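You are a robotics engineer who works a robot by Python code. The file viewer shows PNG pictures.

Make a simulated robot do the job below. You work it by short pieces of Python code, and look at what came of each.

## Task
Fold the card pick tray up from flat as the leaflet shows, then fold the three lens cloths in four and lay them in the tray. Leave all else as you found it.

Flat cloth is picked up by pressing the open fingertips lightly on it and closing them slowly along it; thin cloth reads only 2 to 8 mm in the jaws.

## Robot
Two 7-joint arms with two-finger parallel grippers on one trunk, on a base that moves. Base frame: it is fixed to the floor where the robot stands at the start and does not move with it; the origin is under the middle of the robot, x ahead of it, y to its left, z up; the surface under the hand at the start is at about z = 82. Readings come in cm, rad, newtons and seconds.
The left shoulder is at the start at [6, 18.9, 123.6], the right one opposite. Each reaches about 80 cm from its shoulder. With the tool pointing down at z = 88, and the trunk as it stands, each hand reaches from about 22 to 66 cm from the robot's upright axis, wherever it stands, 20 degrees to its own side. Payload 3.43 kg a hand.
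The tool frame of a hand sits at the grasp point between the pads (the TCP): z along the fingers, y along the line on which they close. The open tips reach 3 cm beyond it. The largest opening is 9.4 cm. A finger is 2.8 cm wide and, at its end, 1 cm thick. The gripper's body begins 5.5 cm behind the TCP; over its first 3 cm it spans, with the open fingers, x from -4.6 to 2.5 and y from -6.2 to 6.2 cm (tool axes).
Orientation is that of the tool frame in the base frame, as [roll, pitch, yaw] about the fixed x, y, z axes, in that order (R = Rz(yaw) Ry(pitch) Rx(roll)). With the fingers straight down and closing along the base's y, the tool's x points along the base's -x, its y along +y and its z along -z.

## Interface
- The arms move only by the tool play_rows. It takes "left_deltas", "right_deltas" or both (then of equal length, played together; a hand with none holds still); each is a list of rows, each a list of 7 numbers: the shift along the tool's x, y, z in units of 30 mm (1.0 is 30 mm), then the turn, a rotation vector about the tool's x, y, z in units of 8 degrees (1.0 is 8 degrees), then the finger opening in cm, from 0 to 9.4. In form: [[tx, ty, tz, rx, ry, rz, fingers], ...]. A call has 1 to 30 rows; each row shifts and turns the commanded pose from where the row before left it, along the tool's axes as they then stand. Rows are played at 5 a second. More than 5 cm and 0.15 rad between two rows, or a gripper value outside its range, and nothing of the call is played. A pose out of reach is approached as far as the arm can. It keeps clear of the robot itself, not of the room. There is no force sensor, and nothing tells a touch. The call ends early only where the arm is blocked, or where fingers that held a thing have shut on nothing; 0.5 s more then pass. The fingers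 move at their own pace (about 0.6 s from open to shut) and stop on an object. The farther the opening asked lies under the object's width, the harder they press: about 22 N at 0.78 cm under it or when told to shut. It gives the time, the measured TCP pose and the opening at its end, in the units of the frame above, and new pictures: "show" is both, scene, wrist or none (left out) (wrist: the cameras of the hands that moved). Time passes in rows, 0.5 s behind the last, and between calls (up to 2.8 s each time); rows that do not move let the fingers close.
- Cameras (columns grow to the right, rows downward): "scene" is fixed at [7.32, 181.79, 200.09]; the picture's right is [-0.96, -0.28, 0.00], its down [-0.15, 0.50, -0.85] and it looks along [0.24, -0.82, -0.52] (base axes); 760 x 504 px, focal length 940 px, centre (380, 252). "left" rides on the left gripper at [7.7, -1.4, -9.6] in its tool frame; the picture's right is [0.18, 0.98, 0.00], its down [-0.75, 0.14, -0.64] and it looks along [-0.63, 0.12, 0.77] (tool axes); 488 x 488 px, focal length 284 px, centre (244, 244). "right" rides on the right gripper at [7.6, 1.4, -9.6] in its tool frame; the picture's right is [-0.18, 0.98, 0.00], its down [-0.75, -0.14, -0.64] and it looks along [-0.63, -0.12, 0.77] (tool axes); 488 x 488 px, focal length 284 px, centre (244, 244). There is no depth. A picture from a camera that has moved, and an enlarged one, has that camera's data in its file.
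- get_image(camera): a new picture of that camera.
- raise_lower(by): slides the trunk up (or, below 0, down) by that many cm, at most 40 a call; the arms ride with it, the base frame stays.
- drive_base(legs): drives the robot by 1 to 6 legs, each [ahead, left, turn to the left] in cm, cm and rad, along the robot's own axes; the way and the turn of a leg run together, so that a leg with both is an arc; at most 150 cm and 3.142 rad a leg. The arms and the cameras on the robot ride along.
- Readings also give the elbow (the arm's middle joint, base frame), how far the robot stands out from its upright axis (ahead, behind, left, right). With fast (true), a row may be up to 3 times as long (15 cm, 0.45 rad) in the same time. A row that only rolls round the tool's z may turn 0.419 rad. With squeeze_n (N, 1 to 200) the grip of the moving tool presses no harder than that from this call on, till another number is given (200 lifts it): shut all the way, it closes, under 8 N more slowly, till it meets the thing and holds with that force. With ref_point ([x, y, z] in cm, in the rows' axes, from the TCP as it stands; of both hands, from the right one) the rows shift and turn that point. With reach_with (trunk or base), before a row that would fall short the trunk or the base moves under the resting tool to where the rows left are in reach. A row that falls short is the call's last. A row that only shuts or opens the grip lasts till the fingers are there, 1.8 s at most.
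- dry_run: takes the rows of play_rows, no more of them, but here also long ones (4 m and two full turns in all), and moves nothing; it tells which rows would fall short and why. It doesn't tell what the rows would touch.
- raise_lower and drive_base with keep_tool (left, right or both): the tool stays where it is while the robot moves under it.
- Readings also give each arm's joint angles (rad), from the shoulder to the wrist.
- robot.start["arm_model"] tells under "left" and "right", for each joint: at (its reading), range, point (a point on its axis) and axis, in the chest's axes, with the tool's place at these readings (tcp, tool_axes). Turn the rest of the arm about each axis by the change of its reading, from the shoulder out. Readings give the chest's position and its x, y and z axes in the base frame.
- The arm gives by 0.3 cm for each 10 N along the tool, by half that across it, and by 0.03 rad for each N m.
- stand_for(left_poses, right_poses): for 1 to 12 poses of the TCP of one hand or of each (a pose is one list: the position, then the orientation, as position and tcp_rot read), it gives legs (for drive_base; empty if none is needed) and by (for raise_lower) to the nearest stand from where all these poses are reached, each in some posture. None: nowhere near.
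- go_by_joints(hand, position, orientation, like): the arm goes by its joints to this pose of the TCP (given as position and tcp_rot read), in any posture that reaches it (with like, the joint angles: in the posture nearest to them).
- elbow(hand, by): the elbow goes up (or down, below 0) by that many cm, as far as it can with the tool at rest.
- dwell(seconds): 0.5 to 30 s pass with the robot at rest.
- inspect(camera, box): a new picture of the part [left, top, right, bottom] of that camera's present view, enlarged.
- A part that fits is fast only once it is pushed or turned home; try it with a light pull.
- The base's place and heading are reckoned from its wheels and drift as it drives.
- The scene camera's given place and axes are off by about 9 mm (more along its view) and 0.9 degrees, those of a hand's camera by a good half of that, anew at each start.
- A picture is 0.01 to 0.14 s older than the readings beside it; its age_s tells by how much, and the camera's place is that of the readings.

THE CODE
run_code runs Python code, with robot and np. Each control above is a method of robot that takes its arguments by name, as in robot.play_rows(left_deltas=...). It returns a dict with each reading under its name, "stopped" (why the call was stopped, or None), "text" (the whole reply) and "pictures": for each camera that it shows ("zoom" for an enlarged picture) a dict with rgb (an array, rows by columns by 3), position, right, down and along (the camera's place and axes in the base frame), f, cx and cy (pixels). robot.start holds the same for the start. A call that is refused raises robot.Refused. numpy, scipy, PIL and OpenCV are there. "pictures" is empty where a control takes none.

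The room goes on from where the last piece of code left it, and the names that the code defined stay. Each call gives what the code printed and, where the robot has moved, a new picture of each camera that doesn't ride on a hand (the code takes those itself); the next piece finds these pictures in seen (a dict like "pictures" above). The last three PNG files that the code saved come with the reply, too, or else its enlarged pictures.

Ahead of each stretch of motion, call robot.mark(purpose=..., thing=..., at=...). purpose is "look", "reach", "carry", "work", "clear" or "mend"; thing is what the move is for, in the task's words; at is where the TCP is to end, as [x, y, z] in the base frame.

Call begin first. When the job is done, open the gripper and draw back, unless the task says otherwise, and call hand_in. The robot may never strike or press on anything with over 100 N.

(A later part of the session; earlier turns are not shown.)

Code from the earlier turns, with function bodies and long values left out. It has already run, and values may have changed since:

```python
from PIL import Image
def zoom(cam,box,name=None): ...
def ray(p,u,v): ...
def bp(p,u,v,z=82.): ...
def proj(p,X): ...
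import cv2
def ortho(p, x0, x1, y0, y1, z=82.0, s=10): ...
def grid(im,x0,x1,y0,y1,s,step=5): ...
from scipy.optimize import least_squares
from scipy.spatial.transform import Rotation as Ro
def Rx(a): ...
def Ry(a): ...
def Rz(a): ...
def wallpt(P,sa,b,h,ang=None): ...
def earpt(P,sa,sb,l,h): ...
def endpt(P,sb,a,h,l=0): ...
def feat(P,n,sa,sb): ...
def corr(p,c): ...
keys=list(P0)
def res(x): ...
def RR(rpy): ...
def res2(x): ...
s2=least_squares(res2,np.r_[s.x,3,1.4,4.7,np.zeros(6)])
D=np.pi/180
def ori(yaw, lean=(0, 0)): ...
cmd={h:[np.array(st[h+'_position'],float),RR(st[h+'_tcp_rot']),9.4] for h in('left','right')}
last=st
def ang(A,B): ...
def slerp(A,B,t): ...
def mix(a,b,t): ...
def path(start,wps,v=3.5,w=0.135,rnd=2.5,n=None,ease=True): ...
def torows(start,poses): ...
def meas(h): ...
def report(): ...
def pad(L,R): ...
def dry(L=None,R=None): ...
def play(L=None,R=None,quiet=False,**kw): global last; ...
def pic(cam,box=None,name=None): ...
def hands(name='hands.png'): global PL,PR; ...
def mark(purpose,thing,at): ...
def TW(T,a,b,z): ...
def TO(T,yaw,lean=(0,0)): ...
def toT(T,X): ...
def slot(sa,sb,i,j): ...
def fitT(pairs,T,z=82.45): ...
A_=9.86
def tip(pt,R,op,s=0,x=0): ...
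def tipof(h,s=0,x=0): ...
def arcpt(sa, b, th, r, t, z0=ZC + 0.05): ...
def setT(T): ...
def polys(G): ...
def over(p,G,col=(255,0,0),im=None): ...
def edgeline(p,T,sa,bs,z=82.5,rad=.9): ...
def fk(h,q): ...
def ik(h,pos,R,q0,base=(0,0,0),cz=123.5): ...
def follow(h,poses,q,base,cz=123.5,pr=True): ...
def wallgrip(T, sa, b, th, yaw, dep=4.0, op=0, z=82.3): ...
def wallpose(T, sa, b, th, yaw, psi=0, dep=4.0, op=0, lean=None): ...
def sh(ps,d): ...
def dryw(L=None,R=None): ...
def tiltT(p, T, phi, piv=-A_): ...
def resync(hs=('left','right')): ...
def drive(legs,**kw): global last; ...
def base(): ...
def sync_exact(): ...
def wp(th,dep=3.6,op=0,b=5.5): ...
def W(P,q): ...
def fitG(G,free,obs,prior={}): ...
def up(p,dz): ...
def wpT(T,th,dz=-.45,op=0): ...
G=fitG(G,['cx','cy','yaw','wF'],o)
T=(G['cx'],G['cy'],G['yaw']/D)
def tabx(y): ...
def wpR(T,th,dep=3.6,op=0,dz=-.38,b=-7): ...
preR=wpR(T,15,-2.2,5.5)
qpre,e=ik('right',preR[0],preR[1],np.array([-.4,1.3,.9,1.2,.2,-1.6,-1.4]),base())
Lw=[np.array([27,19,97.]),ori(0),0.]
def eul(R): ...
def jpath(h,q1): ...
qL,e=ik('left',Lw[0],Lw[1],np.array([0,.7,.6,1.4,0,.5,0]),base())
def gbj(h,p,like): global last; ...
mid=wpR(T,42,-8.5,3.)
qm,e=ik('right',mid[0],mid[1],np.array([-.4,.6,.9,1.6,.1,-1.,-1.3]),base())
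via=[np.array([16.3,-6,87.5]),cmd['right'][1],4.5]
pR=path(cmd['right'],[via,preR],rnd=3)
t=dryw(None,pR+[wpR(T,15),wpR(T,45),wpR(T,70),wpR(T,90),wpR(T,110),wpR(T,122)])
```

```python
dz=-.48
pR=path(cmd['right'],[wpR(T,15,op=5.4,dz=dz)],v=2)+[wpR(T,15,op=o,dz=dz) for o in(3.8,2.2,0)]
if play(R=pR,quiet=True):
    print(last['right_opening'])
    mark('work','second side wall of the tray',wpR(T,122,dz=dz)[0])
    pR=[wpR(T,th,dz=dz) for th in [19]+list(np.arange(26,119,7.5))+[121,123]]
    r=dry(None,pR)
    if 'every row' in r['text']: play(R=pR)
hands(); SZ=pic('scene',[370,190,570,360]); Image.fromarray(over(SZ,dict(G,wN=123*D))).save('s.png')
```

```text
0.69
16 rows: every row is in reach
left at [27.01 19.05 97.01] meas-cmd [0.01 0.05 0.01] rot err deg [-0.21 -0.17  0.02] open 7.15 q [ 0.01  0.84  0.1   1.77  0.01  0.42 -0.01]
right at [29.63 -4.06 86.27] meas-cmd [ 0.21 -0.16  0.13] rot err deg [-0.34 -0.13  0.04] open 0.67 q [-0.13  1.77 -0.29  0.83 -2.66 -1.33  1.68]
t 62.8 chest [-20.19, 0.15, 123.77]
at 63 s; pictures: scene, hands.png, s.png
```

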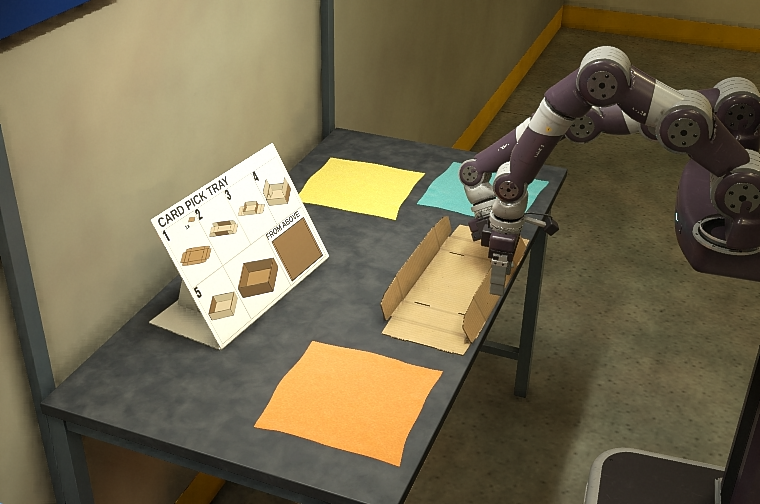

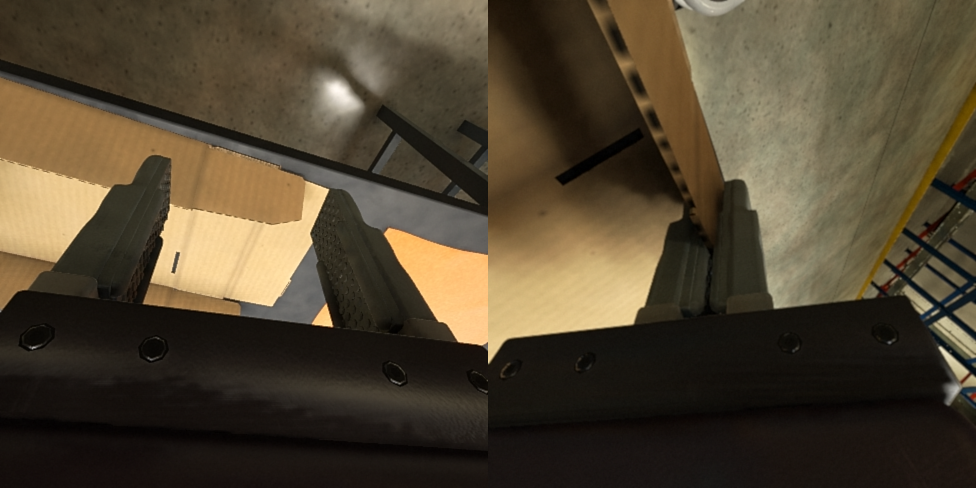

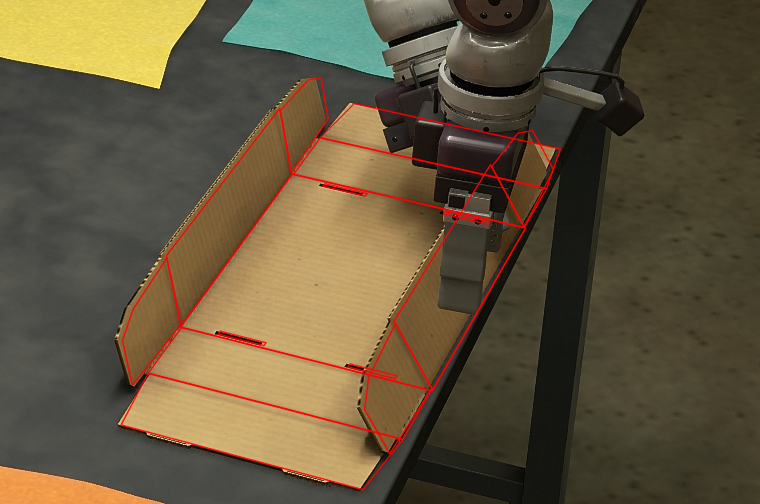

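```python
def res3(x):
    n=len(keys); P_=dict(zip(keys,x))
    return np.r_[res2(x),(x[n+18]-2.97)/.02,(P_['cz']-82.12)/.08]
s3=least_squares(res3,s2.x); n=len(keys)
P3=dict(zip(keys,s3.x)); C3=dict(zip('SLR',s3.x[n:n+18].reshape(3,6)))
print(np.sqrt(np.mean(s3.fun**2)),{k:round(float(P3[k]),2) for k in keys[:21]}); print({k:np.round(v,4).tolist() for k,v in C3.items()},s3.x[n+18:])
CC={'scene':C3['S'].copy(),'left':C3['L'].copy(),'right':C3['R'].copy()}
TZ=3.0; ZC=82.12; ZT=81.82; G['cz']=ZC
mark('carry','card pick tray',cmd['right'][0]+[7,0,0])
r=drive([[20,0,0]],keep_tool='right'); print(r['text'][:300]); resync(('left',)); report()
hands(); SZ=pic('scene',[370,190,570,360]); Image.fromarray(over(SZ,dict(G,wN=123*D))).save('s.png')
```

```text
0.6516568685858168 {'cx': 52.85, 'cy': -1.05, 'cz': 82.12, 'yaw': 0.32, 'A': 9.87, 'B': 12.22, 'H': 6.08, 'Bw': 12.09, 'ec1': 6.68, 'ec1h': 5.42, 'EL': 9.17, 'eh2': 4.29, 'eh0': 0.49, 'He': 6.53, 'Ae': 9.77, 'Hi': 6.68, 'Ai': 9.08, 'sl0': 3.3, 'sl1': 6.96, 'sb0': 11.48, 'sb1': 11.89}
{'S': [-0.1228, 0.2401, -0.1687, 0.0055, 0.0113, -0.0126], 'L': [-0.1907, -0.0844, 1.0157, -0.0018, 0.0026, -0.0107], 'R': [0.4366, -0.1615, -0.0084, 0.0023, 0.0027, -0.0019]} [ 2.97  1.4   4.77 -0.13 -0.01 -0.    0.12 -0.01  0.03]
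None [-0.38, 0.41, -0.007] [52.0, 23.0, 26.0, 27.0]
time_s: 67.3
left_position: [47.36, 19.19, 97.04]
left_tcp_rot: [-3.138, 0.003, 3.142]
left_opening: 7.15
left_joint angles: [0.009, 0.845, 0.098, 1.773, 0.007, 0.421, -0.009]
left_elbow: [32.71, 19.2, 140.89]
right_position: [29.85, -3.81, 86.4]
right_tcp_rot: [2.53, 0.29, -1.893]
right_opening: 0.
left at [47.36 19.19 97.04] meas-cmd [-0.06  0.    0.1 ] rot err deg [0. 0. 0.] open 7.15 q [ 0.01  0.84  0.1   1.77  0.01  0.42 -0.01]
right at [29.85 -3.81 86.4 ] meas-cmd [0.43 0.09 0.26] rot err deg [ 0.07  0.37 -0.13] open 0.67 q [-0.2   1.24  0.07  1.85 -2.21 -0.65  1.06]
t 67.3 chest [0.11, 0.24, 123.75]
at 67 s; pictures: scene, hands.png, s.png
```

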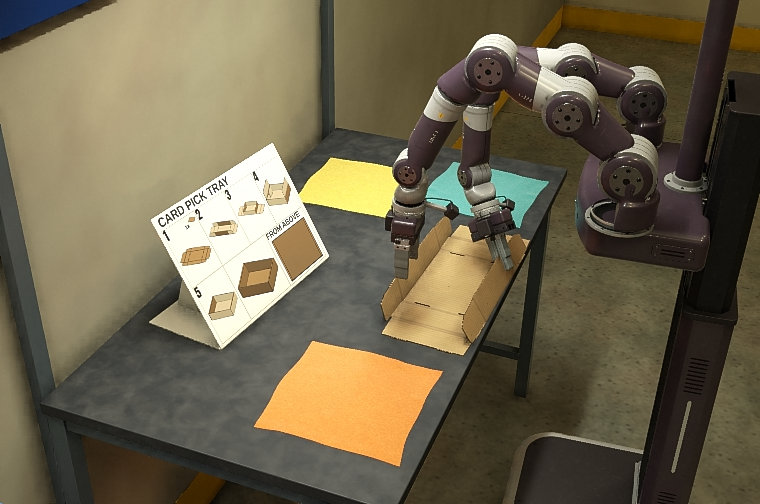

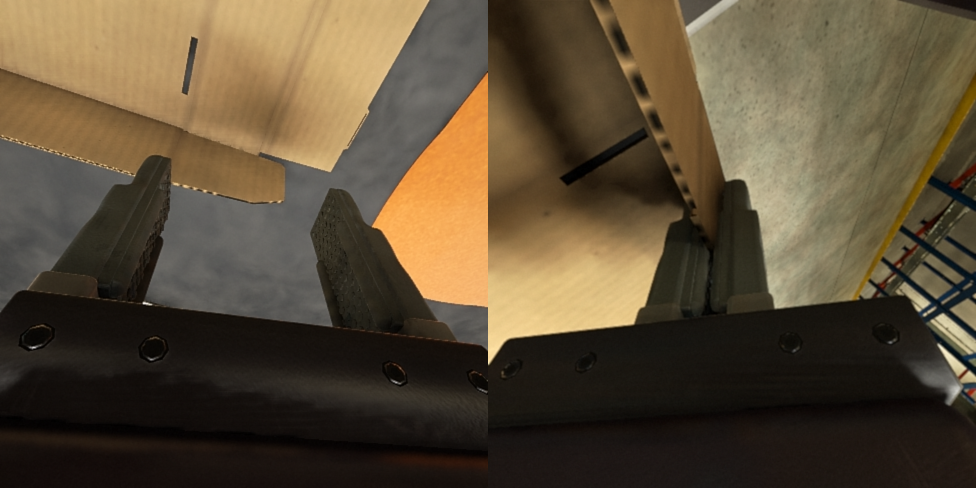

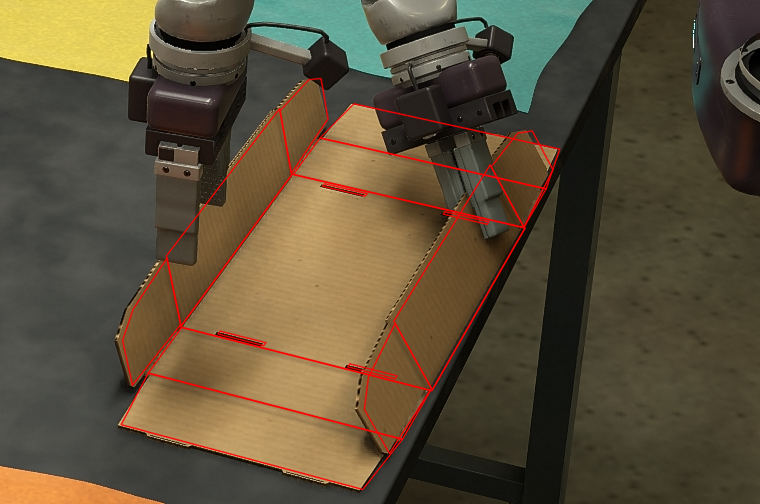

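```python
m=meas('right'); cmd['right']=[m[0].copy(),m[1],0.]
def autoslots(p,G,which=None,rad=.8):
    out=[]
    for sa in(1,-1):
      for sb in(1,-1):
        if which and (sa,sb) not in which: continue
        aa,bb=np.meshgrid(np.arange(-2.8,2.8,.04)+sa*5.13,np.arange(-rad,rad,.04)+sb*11.68)
        X=np.array([W(G,[a,b,0]) for a,b in zip(aa.ravel(),bb.ravel())]); uv=proj(p,X).astype(np.float32).reshape(*aa.shape,2)
        if uv.min()<0 or uv[...,0].max()>p['rgb'].shape[1] or uv[...,1].max()>p['rgb'].shape[0]: continue
        v=cv2.remap(p['rgb'][...,0].astype(np.float32),uv[...,0],uv[...,1],cv2.INTER_LINEAR); k=v<.6*np.median(v)
        ar=k.sum()*.0016
        if .9<ar<2.6 and 3.2<np.ptp(aa[k])<4.1: out.append((sa,sb,W(G,[aa[k].mean(),bb[k].mean(),0])))
    return out
def moveT(p,Ta,Tb):
    Q=Rz((Tb[2]-Ta[2])*D); return [np.r_[Tb[:2],0]+Q@(p[0]-np.r_[Ta[:2],0]),Q@p[1],p[2]]
for p in(SZ,PL,PR): print([(sa,sb,toT(T,X)[:2]-[sa*5.13,sb*11.68]) for sa,sb,X in autoslots(p,G)])
Ta=(T[0]+.3,T[1],T[2]); Tb=(43.5,3.,-3.)
pR=path(cmd['right'],[moveT(cmd['right'],Ta,Tb)],v=1.5)
RL=TO(Tb,0)
start=[TW(Tb,13.6,6.5,ZC+4.3+3),RL,0.]
pL=path(cmd['left'],[(start[0]+[0,1,5],RL,0.),start],n=len(pR)+3)
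r=dry(pL,pR)
mark('carry','card pick tray',pR[-1][0])
play(pL,pR); T=Tb; setT(T)
hands(); SZ=pic('scene',[350,190,550,360]); Image.fromarray(over(SZ,dict(G,wN=123*D))).save('s.png')
for p in(SZ,PL,PR): print([(sa,sb,toT(T,X)[:2]-[sa*5.13,sb*11.68]) for sa,sb,X in autoslots(p,G)])
```

```text
[(1, 1, array([0.17, 0.21])), (1, -1, array([0.1 , 0.19]))]
[(1, 1, array([0.27, 0.37]))]
[]
9 rows: every row is in reach
left at [57.39  8.74 89.46] meas-cmd [-0.03 -0.04  0.04] rot err deg [0.04 0.11 0.27] open 0.0 q [-0.2   1.35 -0.04  1.11  0.    0.72  0.15]
right at [35.95 -4.44 86.45] meas-cmd [ 0.06 -0.06  0.05] rot err deg [-0.11 -0.43 -0.07] open 0.66 q [-0.17  1.33 -0.03  1.64 -2.48 -0.81  1.29]
t 69.5 chest [0.18, 0.25, 123.76]
[(1, 1, array([0.03, 0.11])), (1, -1, array([-0.05,  0.09]))]
[]
[]
at 69 s; pictures: scene, hands.png, s.png
```

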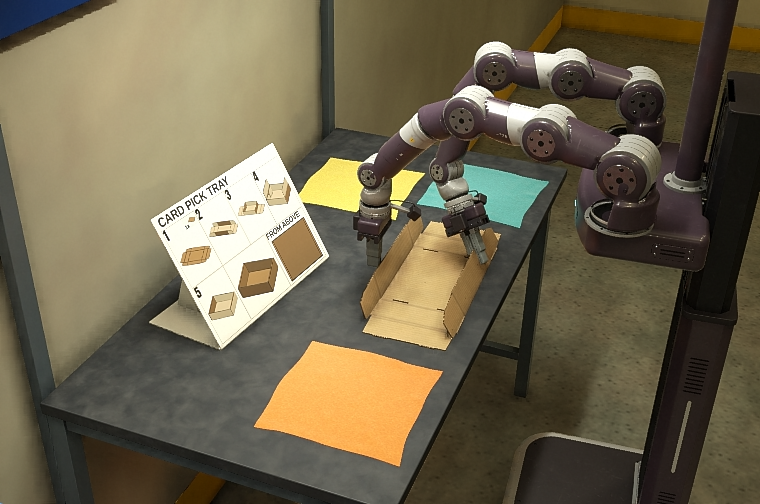

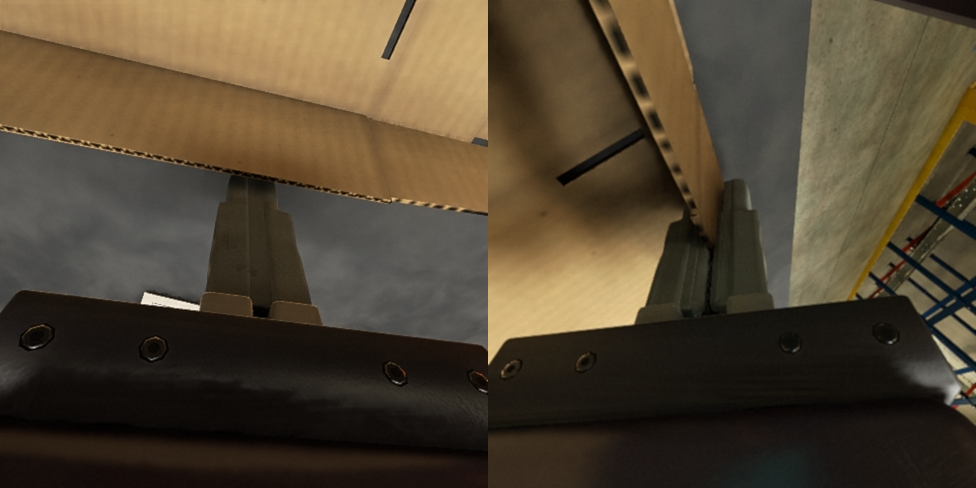

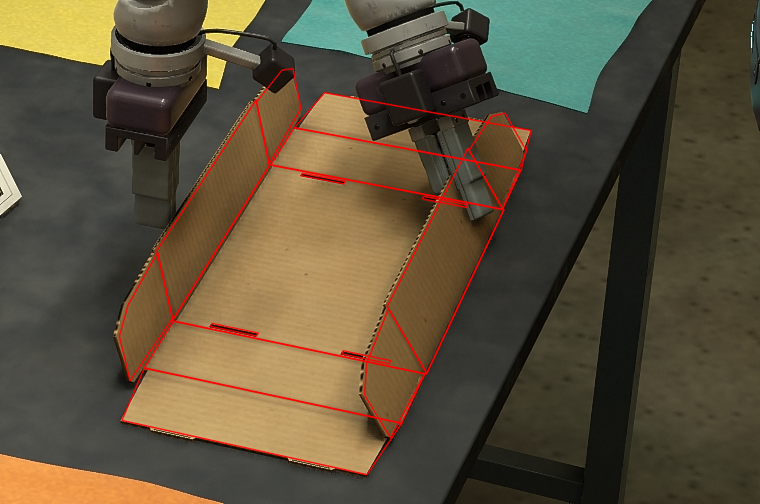

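```python
T=(43.55,3.15,-3.); setT(T)
def wallc(T,sa,b,th,r,t=.3):
    a=th*D; return TW(T,sa*(A_+r*np.cos(a)+t*np.sin(a)),b,ZC+r*np.sin(a)-t*np.cos(a))
def pushL(th,r=4.6): return [wallc(T,1,6.5,th,r)+Rz(T[2]*D)@[1.33,0,0]+[0,0,2.95],RL,0.]
pL=[[TW(T,12.6,6.5,ZC+7.4),RL,0.]]+[pushL(th) for th in(90,103,116,128,138,145,148,148)]
mark('work','far side wall of the tray',pL[-1][0])
play(pL); hands(); SZ=pic('scene',[350,220,510,360]); Image.fromarray(over(SZ,dict(G,wN=123*D,wF=148*D))).save('s.png')
Image.fromarray(over(PL,dict(G,wN=123*D,wF=148*D))).save('h.png')
```

```text
left at [51.46  9.21 88.1 ] meas-cmd [ 0.13 -0.04  0.34] rot err deg [-0.04 -0.28  0.33] open 0.0 q [-0.21  1.18  0.09  1.4  -0.    0.47  0.17]
right at [35.83 -4.45 86.4 ] meas-cmd [-0.06 -0.07  0.  ] rot err deg [-0.3  -0.26  0.36] open 0.67 q [-0.17  1.33 -0.03  1.63 -2.49 -0.82  1.29]
t 71.4 chest [0.13, 0.25, 123.77]
at 71 s; pictures: scene, hands.png, s.png, h.png
```

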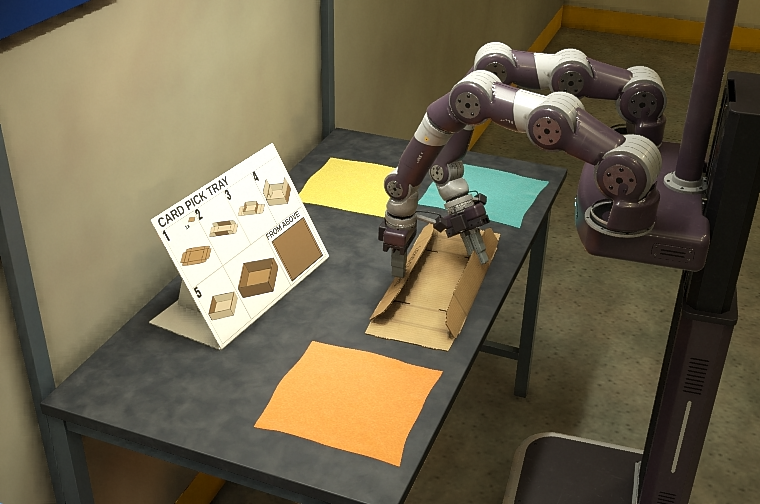

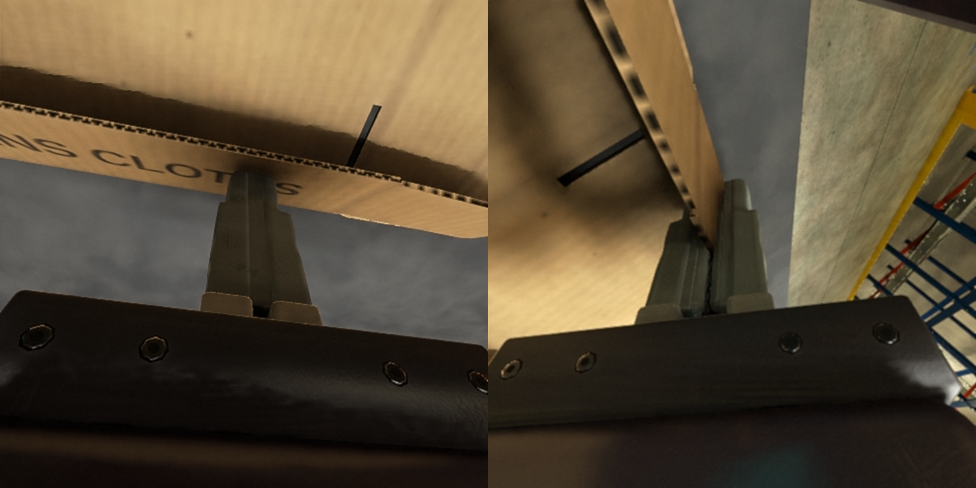

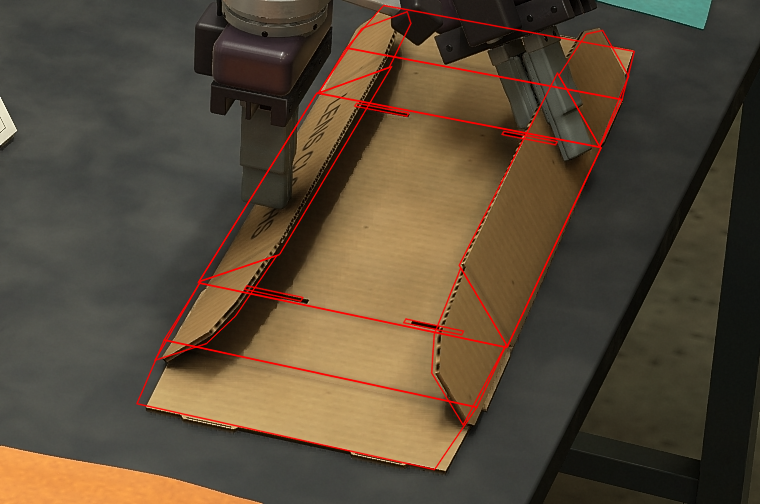

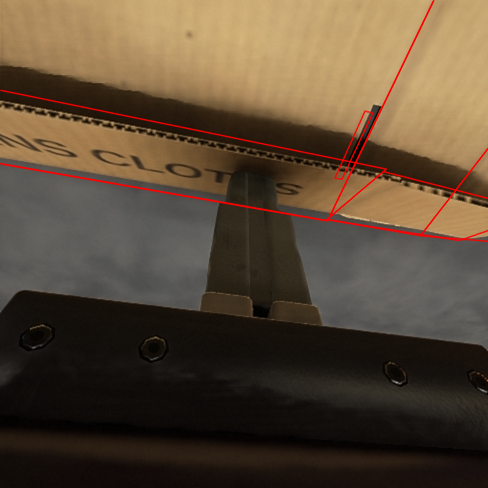

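```python
Z=pic('scene',[375,285,455,345],'s.png'); Zh=pic('left',[320,90,488,258],'h.png')
```

```text
at 71 s; pictures: s.png, h.png
```

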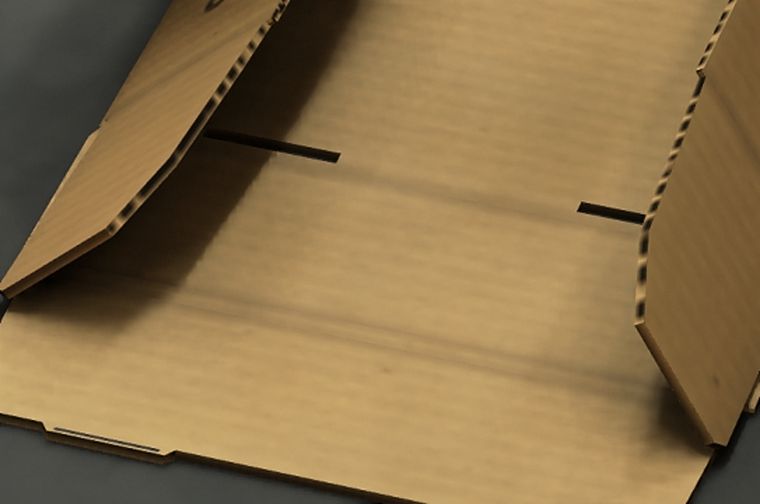

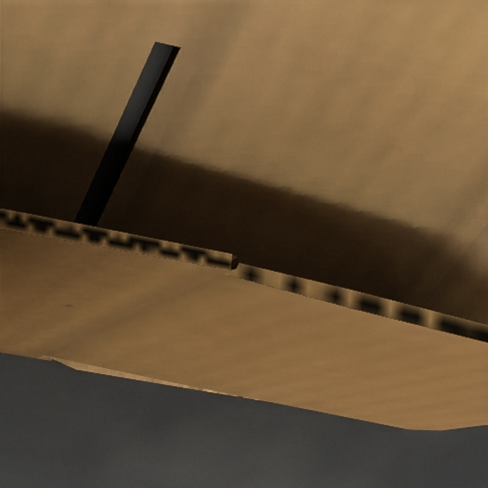

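```python
o=[(Z,'s00',1,1,(341,152)),(Z,'s01',1,1,(337,163)),(Z,'s00',-1,1,(581,201)),(Z,'s01',-1,1,(577,212)),(Z,'e2',1,1,(114,236)),(Z,'e1',1,1,(177,169)),(Z,'wc',-1,1,(696,73)),(Z,'e2',-1,1,(635,323)),(Z,'e1',-1,1,(644,222)),(SZ,'ic',1,1,(146,406)),(SZ,'ic',-1,1,(447,469)),(SZ,'ic',-1,-1,(633,50))]
g=fitG(dict(G,wN=123*D,wF=140*D),['cx','cy','yaw','wF','wN'],o)
g2=fitG(g,['cx','cy','wF'],[(Zh,'s00',1,1,(155,42)),(Zh,'s01',1,1,(181,46)),(Zh,'wc',1,1,(236,254))])
print(toT((g['cx'],g['cy'],g['yaw']/D),tipof('left',0,1.4)))
```

```text
{'cx': '43.28+-0.02', 'cy': '3.00+-0.02', 'yaw': '-2.29+-0.08', 'wF': '140.80+-0.27', 'wN': '126.05+-0.24'} rms 4.20
{'cx': '43.34+-0.01', 'cy': '3.49+-0.01', 'wF': '141.18+-0.18'} rms 3.44
[ 6.54  6.54 85.09]
at 71 s; pictures: none, as the robot has not moved
```

```python
c=cmd['left']; dv=Rz(T[2]*D)@[-.5,0,-.72]
pL=[[c[0]+dv*k,RL,0.] for k in(.5,1,1)]
play(pL); Z=pic('scene',[375,285,455,345],'s.png')
```

```text
left at [51.21  9.23 87.89] meas-cmd [ 0.38 -0.05  0.85] rot err deg [-0.01 -0.57  0.27] open 0.0 q [-0.21  1.18  0.1   1.41 -0.    0.45  0.17]
right at [35.81 -4.45 86.4 ] meas-cmd [-0.08 -0.07  0.  ] rot err deg [-0.3  -0.26  0.36] open 0.66 q [-0.17  1.33 -0.03  1.63 -2.49 -0.82  1.29]
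t 72.1 chest [0.1, 0.25, 123.79]
at 72 s; pictures: scene, s.png
```

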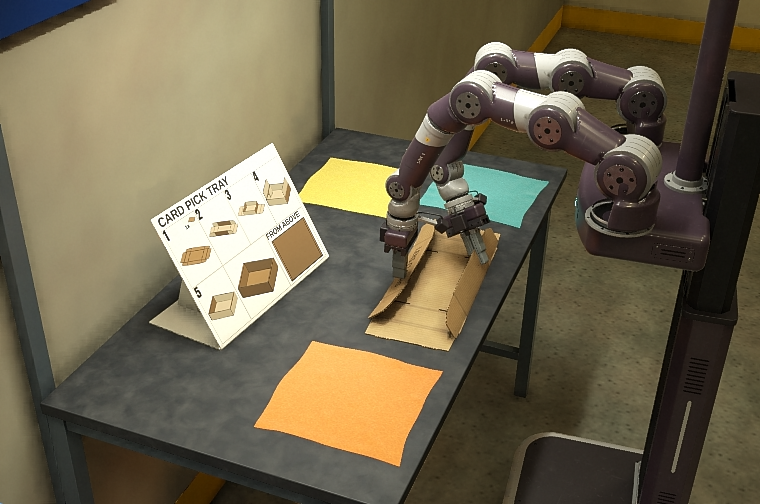

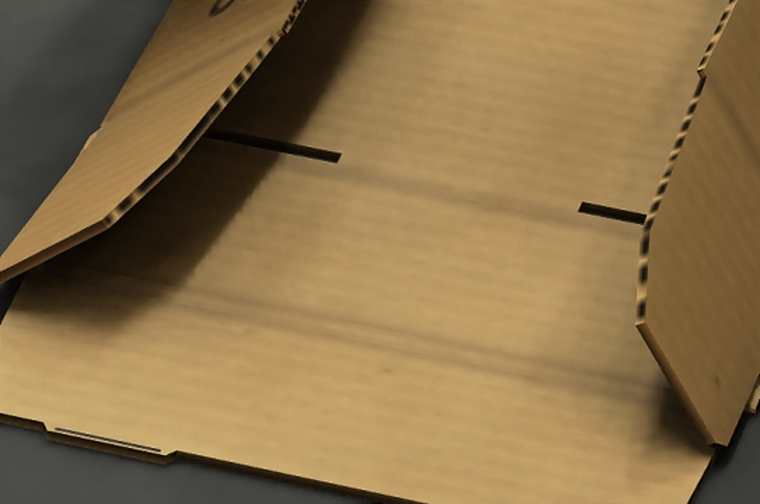

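```python
T=(43.3,3.2,-2.3); setT(T)
pL=[pushL(th) for th in(143,128,110,92)]+[[TW(T,12.2,6.5,ZC+8.2),RL,0.]]
pL+=path(pL[-1],[(TW(T,11.5,6.5,ZC+11),)],v=2.5,ease=False)
mark('clear','far side wall of the tray',pL[-1][0])
play(pL); hands(); Z=pic('scene',[350,265,470,355],'s.png')
```

```text
left at [55.    9.23 93.27] meas-cmd [-0.05 -0.    0.15] rot err deg [-0.02  0.    0.33] open 0.0 q [-0.19  1.15  0.03  1.31  0.    0.66  0.15]
right at [35.92 -4.4  86.44] meas-cmd [ 0.03 -0.02  0.04] rot err deg [ 0.08 -0.36 -0.04] open 0.66 q [-0.17  1.33 -0.03  1.64 -2.48 -0.81  1.29]
t 74.0 chest [0.15, 0.25, 123.76]
at 74 s; pictures: scene, hands.png, s.png
```

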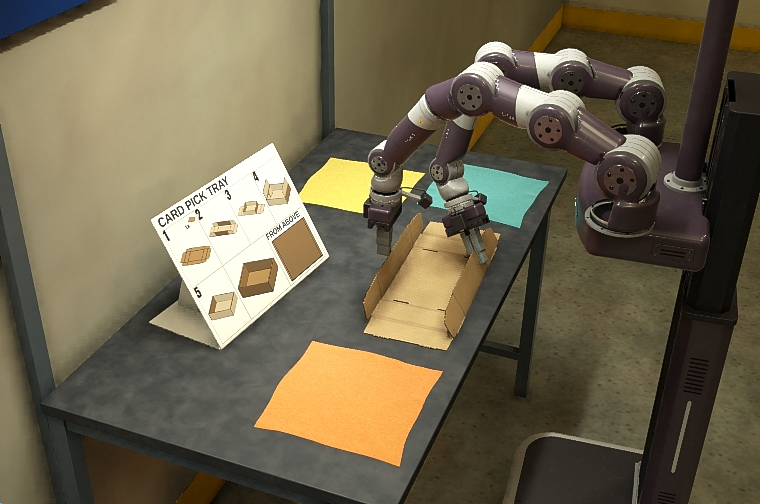

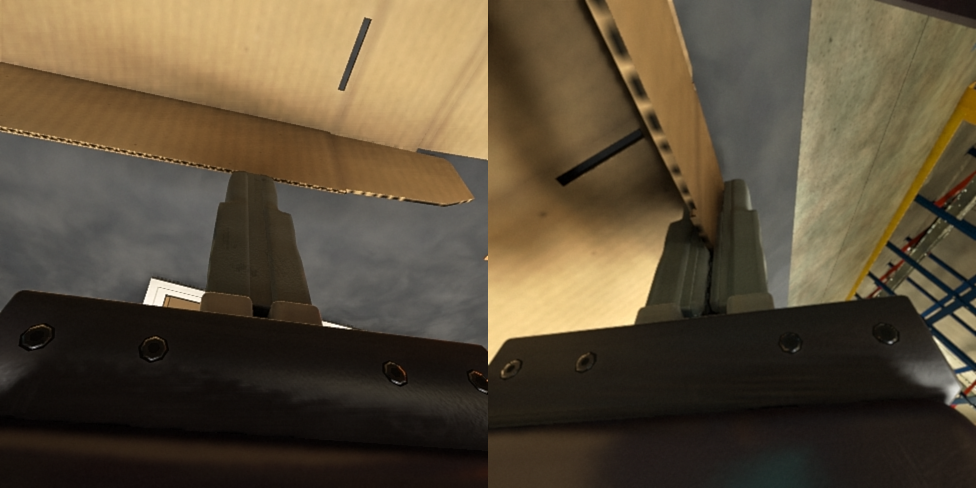

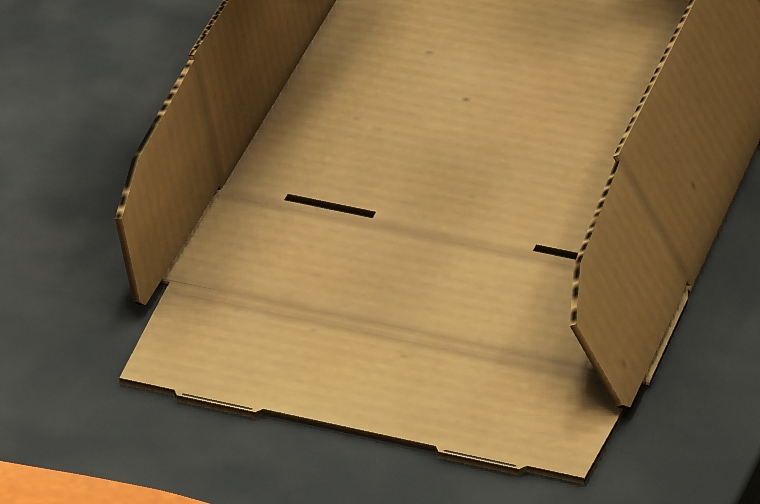

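```python
o=[(Z,'s10',1,1,(288,193.5)),(Z,'s00',1,1,(376,211)),(Z,'s01',1,1,(373,218)),(Z,'s11',1,1,(284,201)),(Z,'s00',-1,1,(536,244)),(Z,'s01',-1,1,(533,251)),(Z,'e2',1,1,(123,219)),(Z,'e1',1,1,(137,158)),(Z,'wc',1,1,(195,54)),(Z,'e3',1,1,(141,301)),(Z,'wc',-1,1,(613,157)),(Z,'e2',-1,1,(570,325)),(Z,'e1',-1,1,(575,259)),(Z,'ic',1,1,(119,377)),(Z,'ic',-1,1,(584,478))]
g=fitG(dict(G,wN=123*D,wF=80*D),['cx','cy','yaw','wF','wN','eFL'],o)
Image.fromarray(over(Z,g)).save('s.png');Image.fromarray(over(PL,g)).save('h.png')
```

```text
{'cx': '43.50+-0.03', 'cy': '3.06+-0.02', 'yaw': '-2.58+-0.09', 'wF': '80.71+-0.34', 'wN': '125.27+-0.33', 'eFL': '0.92+-0.22'} rms 2.56
at 74 s; pictures: s.png, h.png
```

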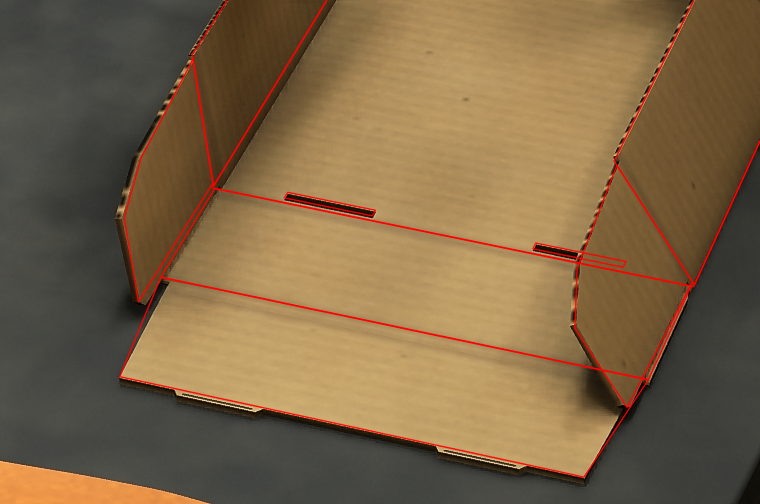

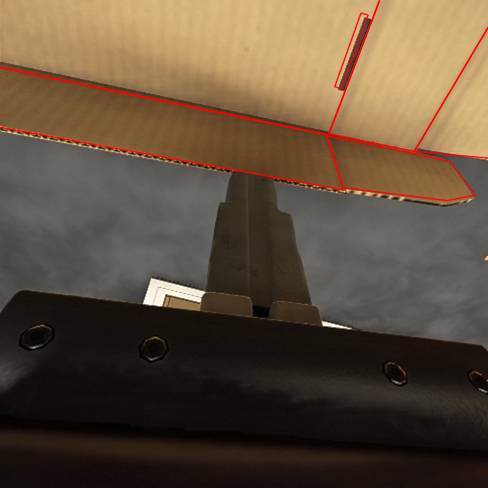

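```python
T=(43.5,3.1,-2.6); G=dict(g); setT(T)
def rotT(p,T,piv,axis,deg):
    c=TW(T,*piv); Q=Ro.from_rotvec(Rz(T[2]*D)@np.array(axis,float)*deg*D).as_matrix(); return [c+Q@(p[0]-c),Q@p[1],p[2]]
c0=list(cmd['right'])
pR=[rotT(c0,T,(-A_,0,ZC-.15),(0,1,0),th-123) for th in(127,133,137,138.5,138.5,135,128,121,114,107,100,93,86,81,79)]
RH=TO(T,0,(0,12))
def holdp(T,b,R,press): 
    p=TW(T,0,b,ZC)-R[:,2]*TZ+[0,0,.15-press]; return [p,R,0.]
hp=holdp(T,7,RH,.3)
pL=path(cmd['left'],[up(hp,7),up(hp,1)],n=12,v=2.5)+[up(hp,.4),hp]
mark('work','near side wall of the tray',pR[3][0])
r=dry(pL,pR)
if 'every row' in r['text']:
    play(pL,pR); hands(); SZ=pic('scene',[350,190,550,360]); Image.fromarray(over(SZ,dict(G,wN=79*D))).save('s.png')
```

```text
15 rows: every row is in reach
left at [43.76 10.7  85.13] meas-cmd [-0.09 -0.02  0.23] rot err deg [-0.02 -0.17  0.1 ] open 0.0 q [-0.1   1.03  0.39  1.55  0.92  0.26 -0.84]
right at [32.02 -4.24 86.99] meas-cmd [-0.07 -0.03  0.03] rot err deg [-0.03 -0.12 -0.25] open 0.66 q [-0.33  0.73  0.8   1.85 -0.47 -0.61 -0.79]
t 77.5 chest [0.01, 0.25, 124.0]
at 77 s; pictures: scene, hands.png, s.png
```

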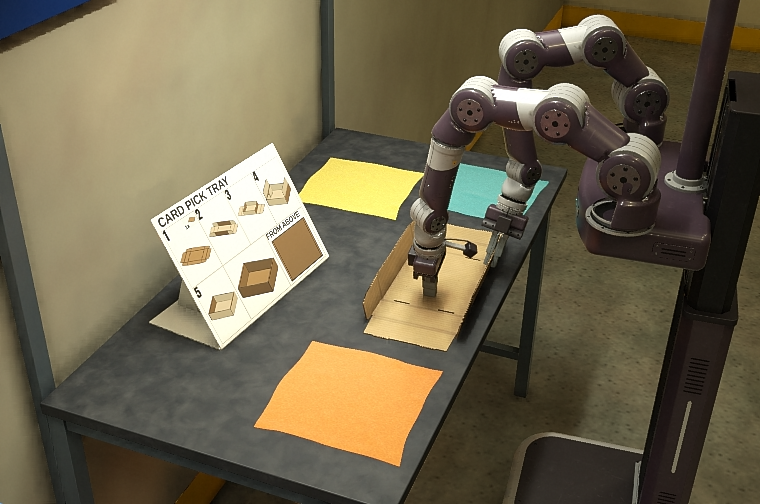

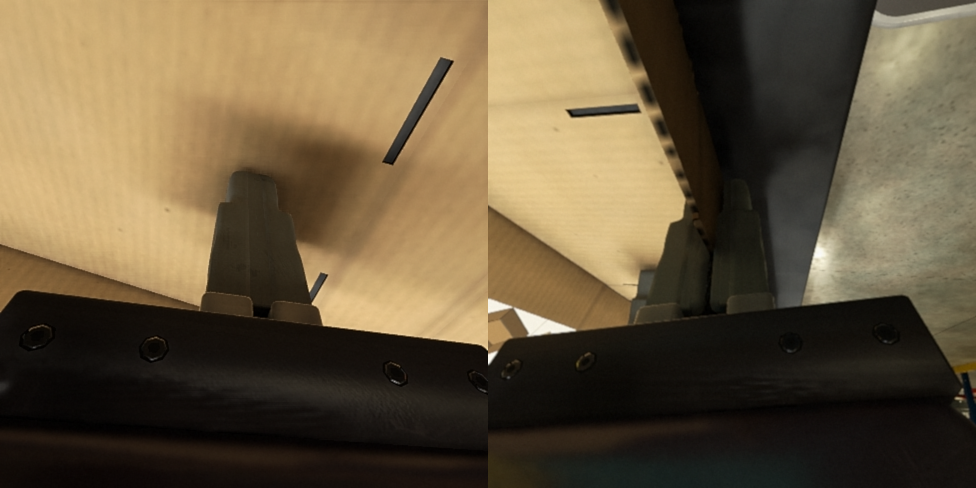

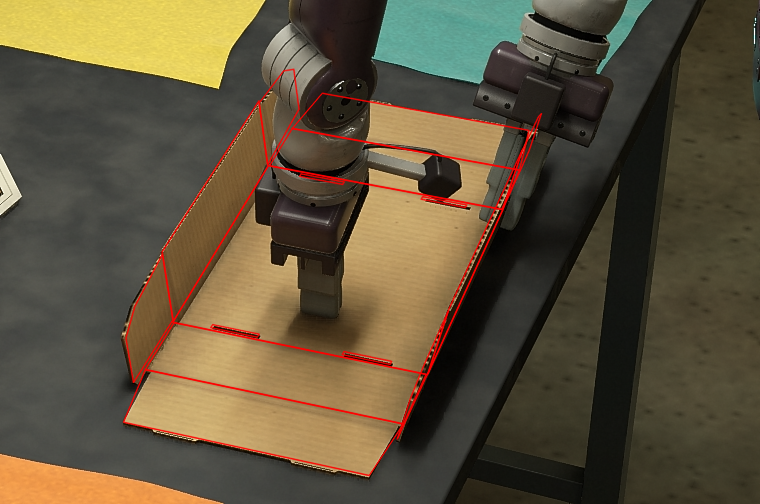

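```python
def fingerpts(op):
    zs=np.r_[3,2.9,2.7,np.arange(2.5,-5.6,-.25)]; th=np.interp(-zs,[-3,-2.7,-2.3,-.9,-.8,3.5,5.5],[.6,.82,.95,1.0,1.35,1.55,1.9])
    out=[]
    for z,t in zip(zs,th):
        w=1.25 if z>2.95 else 1.4
        for s_ in(1,-1):
            for x,y in((w,0),(-w,0),(w,t-.15),(-w,t-.15),(w-.15,t),(-w+.15,t),(0,t),(0,0)): out.append([x,s_*(op/2+y),z])
    return np.array(out)
def earframe(sa,sb,th,e):
    th*=D;e*=D; w=np.array([sa*np.cos(th),0,np.sin(th)]); nw=np.array([-sa*np.sin(th),0,np.cos(th)]); bb=np.array([0,sb,0.])
    return np.array([sa*9.87,sb*12.08,ZC-.15]),np.cos(e)*bb+np.sin(e)*nw,w,-np.sin(e)*bb+np.cos(e)*nw
def earpose(T,R,sa,sb,e,th=86,l=6.0,ztip=1.0,op=0,gap=0):
    o,u,w,n=earframe(sa,sb,th,e); Rt=Rz(-T[2]*D)@R; F=fingerpts(op)@Rt.T
    c=o+l*u+2*w; c[2]=ZC+ztip; p=c-Rt[:,2]*TZ; nh=np.r_[n[:2],0]; nh/=np.linalg.norm(nh)
    X=p+F-o; k=(X@w<5.7)&(X@w>0)
    d=((X[k]@n).max()+.15+gap)/(nh@n); p=p-d*nh
    return [TW(T,*p),R,op]
def earsweep(T,R,sa,sb,top=143):
    return [earpose(T,R,sa,sb,e) for e in [0,15,32,50,68,86,104,120,133,top,top,130,110,90]]+[earpose(T,R,sa,sb,70,gap=.3)]
RE=TO(T,90,(0,-3))
c=cmd['right']
rel=[[c[0],c[1],2.4]]
s0=earpose(T,RE,-1,-1,0,th=78,gap=1.2)
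way=path(rel[-1],[(c[0]-c[1][:,2]*5.5,),(s0[0]+[0,1,7],slerp(c[1],RE,.8),0.),s0],rnd=2.5)
sw1=earsweep(T,RE,-1,-1)
s1=earpose(T,RE,1,-1,0,th=80,gap=1.0)
zz=s1[0][2]
way2=path(sw1[-1],[(TW(T,4,-23.8,zz),),(TW(T,13.8,-24,zz),),s1],rnd=2.5,ease=False)
sw2=earsweep(T,RE,1,-1)
for p in sw1+way2+sw2: print(toT(T,p[0]),end=' ')
print(); print(dryw(None,(rel+way+sw1+way2+sw2)[::2][:30]))
```

```text
[-11.88 -18.24  86.12] [-10.45 -18.57  86.12] [ -8.66 -18.47  86.12] [ -6.74 -17.66  86.12] [ -5.14 -16.17  86.12] [ -4.15 -14.22  86.12] [ -3.8  -12.41  86.12] [ -3.92 -10.81  86.12] [-4.37 -9.5  86.12] [-4.94 -8.56 86.12] [-4.94 -8.56 86.12] [-4.24 -9.8  86.12] [ -3.79 -11.82  86.12] [ -4.02 -13.78  86.12] [ -5.1  -16.25  86.12] [ -2.58 -18.34  86.12] [ -0.06 -20.43  86.12] [  2.47 -22.51  86.12] [  5.46 -23.75  86.12] [  8.73 -23.9   86.12] [ 12.   -23.9   86.12] [ 13.69 -21.51  86.12] [ 13.56 -18.24  86.12] [ 11.88 -18.24  86.12] [ 10.45 -18.57  86.12] [  8.66 -18.47  86.12] [  6.74 -17.66  86.12] [  5.14 -16.17  86.12] [  4.15 -14.22  86.12] [  3.8  -12.41  86.12] [  3.92 -10.81  86.12] [ 4.37 -9.5  86.12] [ 4.94 -8.56 86.12] [ 4.94 -8.56 86.12] [ 4.24 -9.8  86.12] [  3.79 -11.82  86.12] [  4.02 -13.78  86.12] [  5.1  -16.25  86.12] 
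right hand would fall short: row 14, 15, 16, 17, 18, 19, 20, 21, 22 (row 14: joint 5 at its end (1 is at the shoulder); short by 2.7 cm and 0.0 rad; another posture of the arm reaches the last pose; with reach_with the robot looks for a place from which the rows are in reach)
at 77 s; pictures: scene
```

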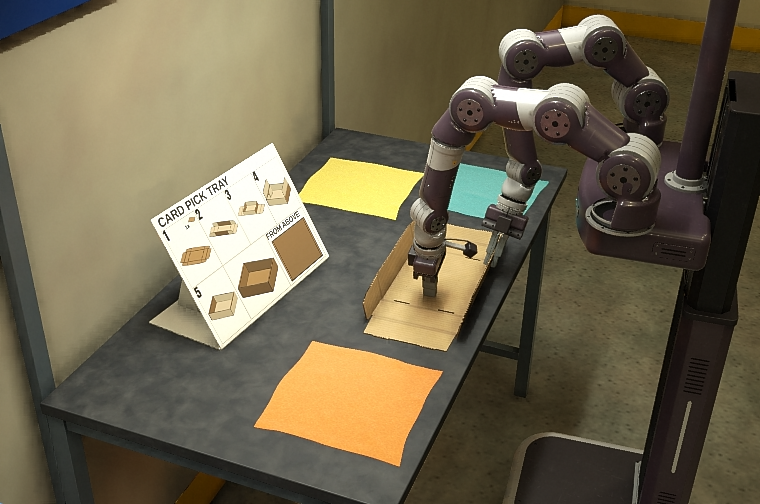

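```python
def build(RE):
    s0=earpose(T,RE,-1,-1,0,th=78,gap=1.2)
    way=path(rel[-1],[(c[0]-c[1][:,2]*5.5,),(s0[0]+[0,1,7],slerp(c[1],RE,.8),0.),s0],rnd=2.5)
    sw1=earsweep(T,RE,-1,-1); s1=earpose(T,RE,1,-1,0,th=80,gap=1.0); zz=s1[0][2]
    way2=path(sw1[-1],[(TW(T,4,-23.8,zz),),(TW(T,13.8,-24,zz),),s1],rnd=2.5,ease=False)
    return rel+way,sw1,way2,earsweep(T,RE,1,-1)
for ln in(0,1,-1,-10):
    a1,a2,a3,a4=build(TO(T,90,(0,ln))); print(ln,len(a1),dryw(None,(a1+a2[::3]+a3+a4[::3])[:30]))
```

```text
0 8 every row is in reach
1 8 every row is in reach
-1 8 right hand would fall short: row 15, 16, 17, 18, 19, 20, 21, 22, 23, 24, 25, 26 (row 15: joint 5 at its end (1 is at the shoulder); short by 0.4 cm and 0.0 rad; another posture of the arm reaches the last pose; with reach_with the robot looks for a place from which the rows are in reach)
-10 8 every row is in reach
at 77 s; pictures: scene
```

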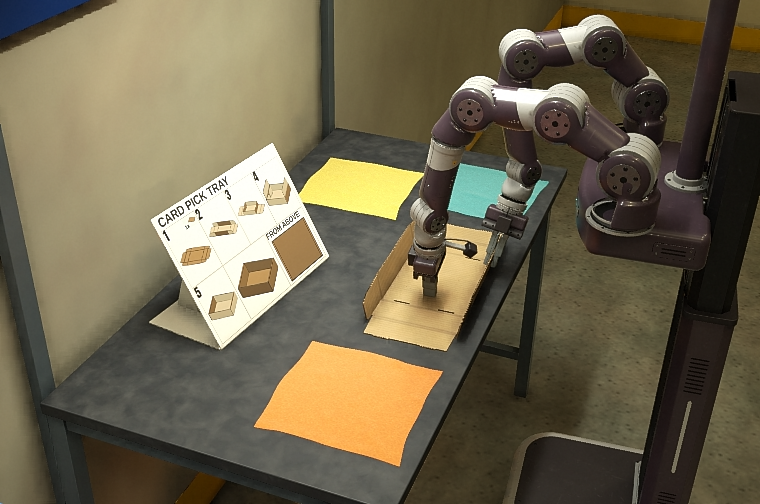

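```python
RE=TO(T,90); a1,a2,a3,a4=build(RE)
mark('reach','near right ear of the tray',a1[-1][0])
if play([up(cmd['left'],-.3)],a1,quiet=True):
    mark('work','near right ear of the tray',a2[9][0])
    play(R=a2[:10])
hands(); SZ=pic('scene',[400,195,520,295]); Image.fromarray(over(SZ,dict(G,wN=86*D,eNR=143*D))).save('s.png')
```

```text
left at [43.76 10.68 85.07] meas-cmd [-0.09 -0.04  0.47] rot err deg [ 0.1  -0.18  0.1 ] open 0.0 q [-0.11  1.04  0.34  1.59  0.94  0.26 -0.85]
right at [38.18 -5.14 86.16] meas-cmd [-0.07 -0.03  0.04] rot err deg [0.12 0.02 0.12] open 0.0 q [-0.4   0.72  0.82  1.41  0.01  0.19 -1.14]
t 82.0 chest [-0.03, 0.25, 123.55]
at 82 s; pictures: scene, hands.png, s.png
```

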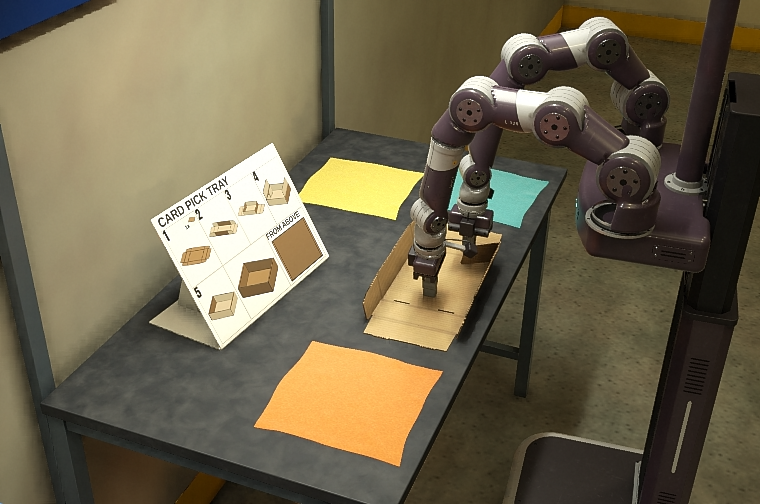

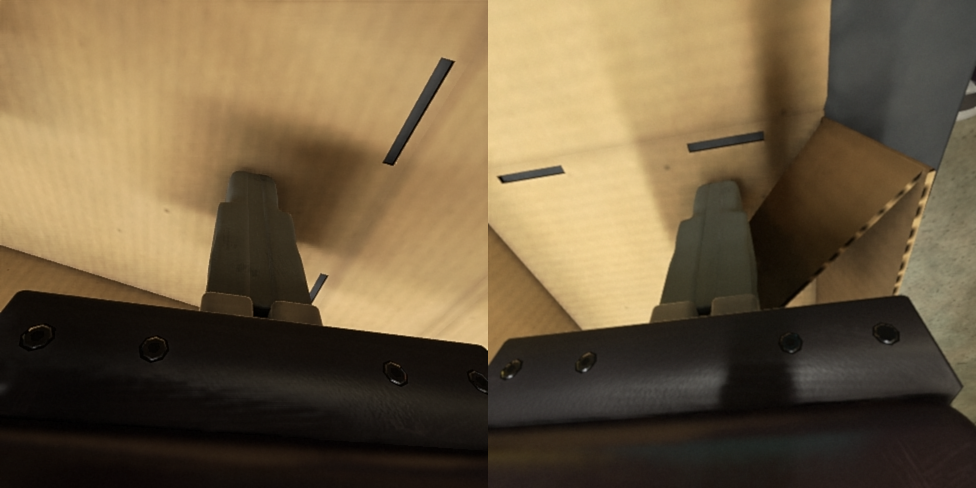

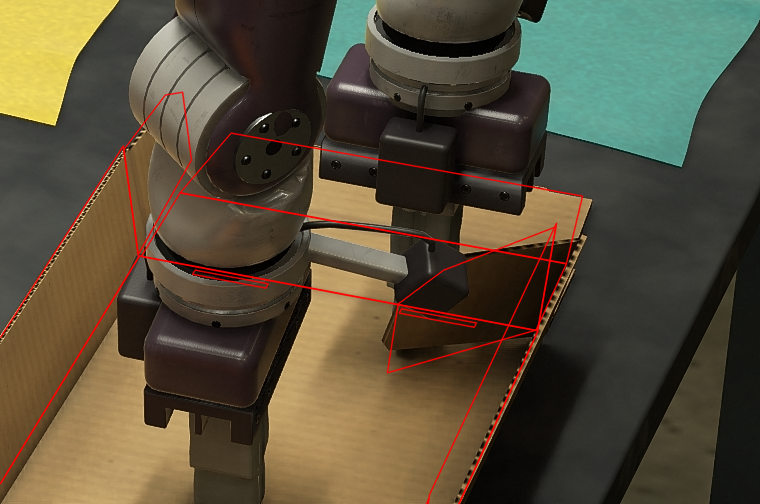

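```python
print([(sa,sb,toT(T,X)[:2]-[sa*5.13,sb*11.68]) for sa,sb,X in autoslots(PR,G)],[(sa,sb,toT(T,X)[:2]-[sa*5.13,sb*11.68]) for sa,sb,X in autoslots(PL,G)])
o=[(PR,'s11',1,-1,(10,176)),(PR,'s01',1,-1,(73,166)),(PR,'s01',-1,-1,(199,143)),(PR,'s11',-1,-1,(275,131)),(PR,'s10',-1,-1,(276,140)),(PR,'wc',-1,-1,(439,172)),(SZ,'e3',-1,-1,(386,340)),(SZ,'wc',-1,-1,(581,237)),(SZ,'ic',-1,-1,(592,200))]
g=fitG(dict(G,wN=76*D,eNR=135*D),['cx','cy','yaw','wN','eNR'],o)
Image.fromarray(over(PR,g)).save('h.png')
```

```text
[] []
{'cx': '43.22+-0.03', 'cy': '3.38+-0.02', 'yaw': '-3.34+-0.12', 'wN': '77.25+-0.32', 'eNR': '133.74+-0.45'} rms 1.93
at 82 s; pictures: h.png
```

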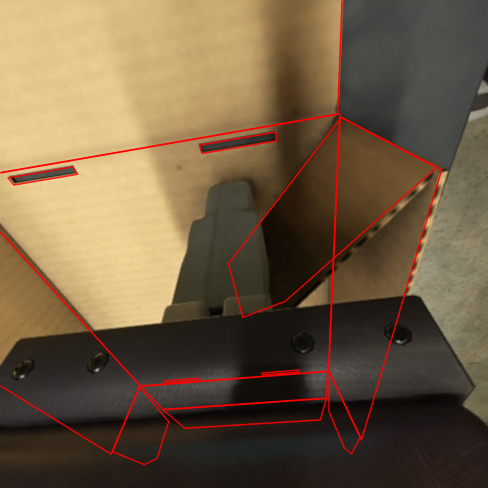

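```python
T=(43.25,3.3,-3.2); setT(T)
a2=[earpose(T,RE,-1,-1,e,th=82) for e in (148,151,151,138,118,96)]+[earpose(T,RE,-1,-1,72,gap=.3)]
s1=earpose(T,RE,1,-1,0,th=80,gap=1.0); zz=s1[0][2]
a3=path(a2[-1],[(TW(T,4,-23.8,zz),),(TW(T,13.8,-24,zz),),s1],rnd=2.5,ease=False)
if play(R=a2,quiet=True):
    mark('reach','far right ear of the tray',s1[0]); play(R=a3)
hands(); SZ=pic('scene',[400,195,520,295],'s.png')
```

```text
left at [43.76 10.68 85.07] meas-cmd [-0.09 -0.04  0.47] rot err deg [ 0.1  -0.18  0.1 ] open 0.0 q [-0.11  1.04  0.34  1.59  0.94  0.26 -0.86]
right at [ 55.74 -15.6   86.2 ] meas-cmd [-0.04 -0.09  0.08] rot err deg [-0.11  0.1   0.12] open 0.0 q [-0.07  1.17  0.43  0.87 -0.    0.67 -1.46]
t 85.9 chest [0.04, 0.26, 123.53]
at 86 s; pictures: scene, hands.png, s.png
```

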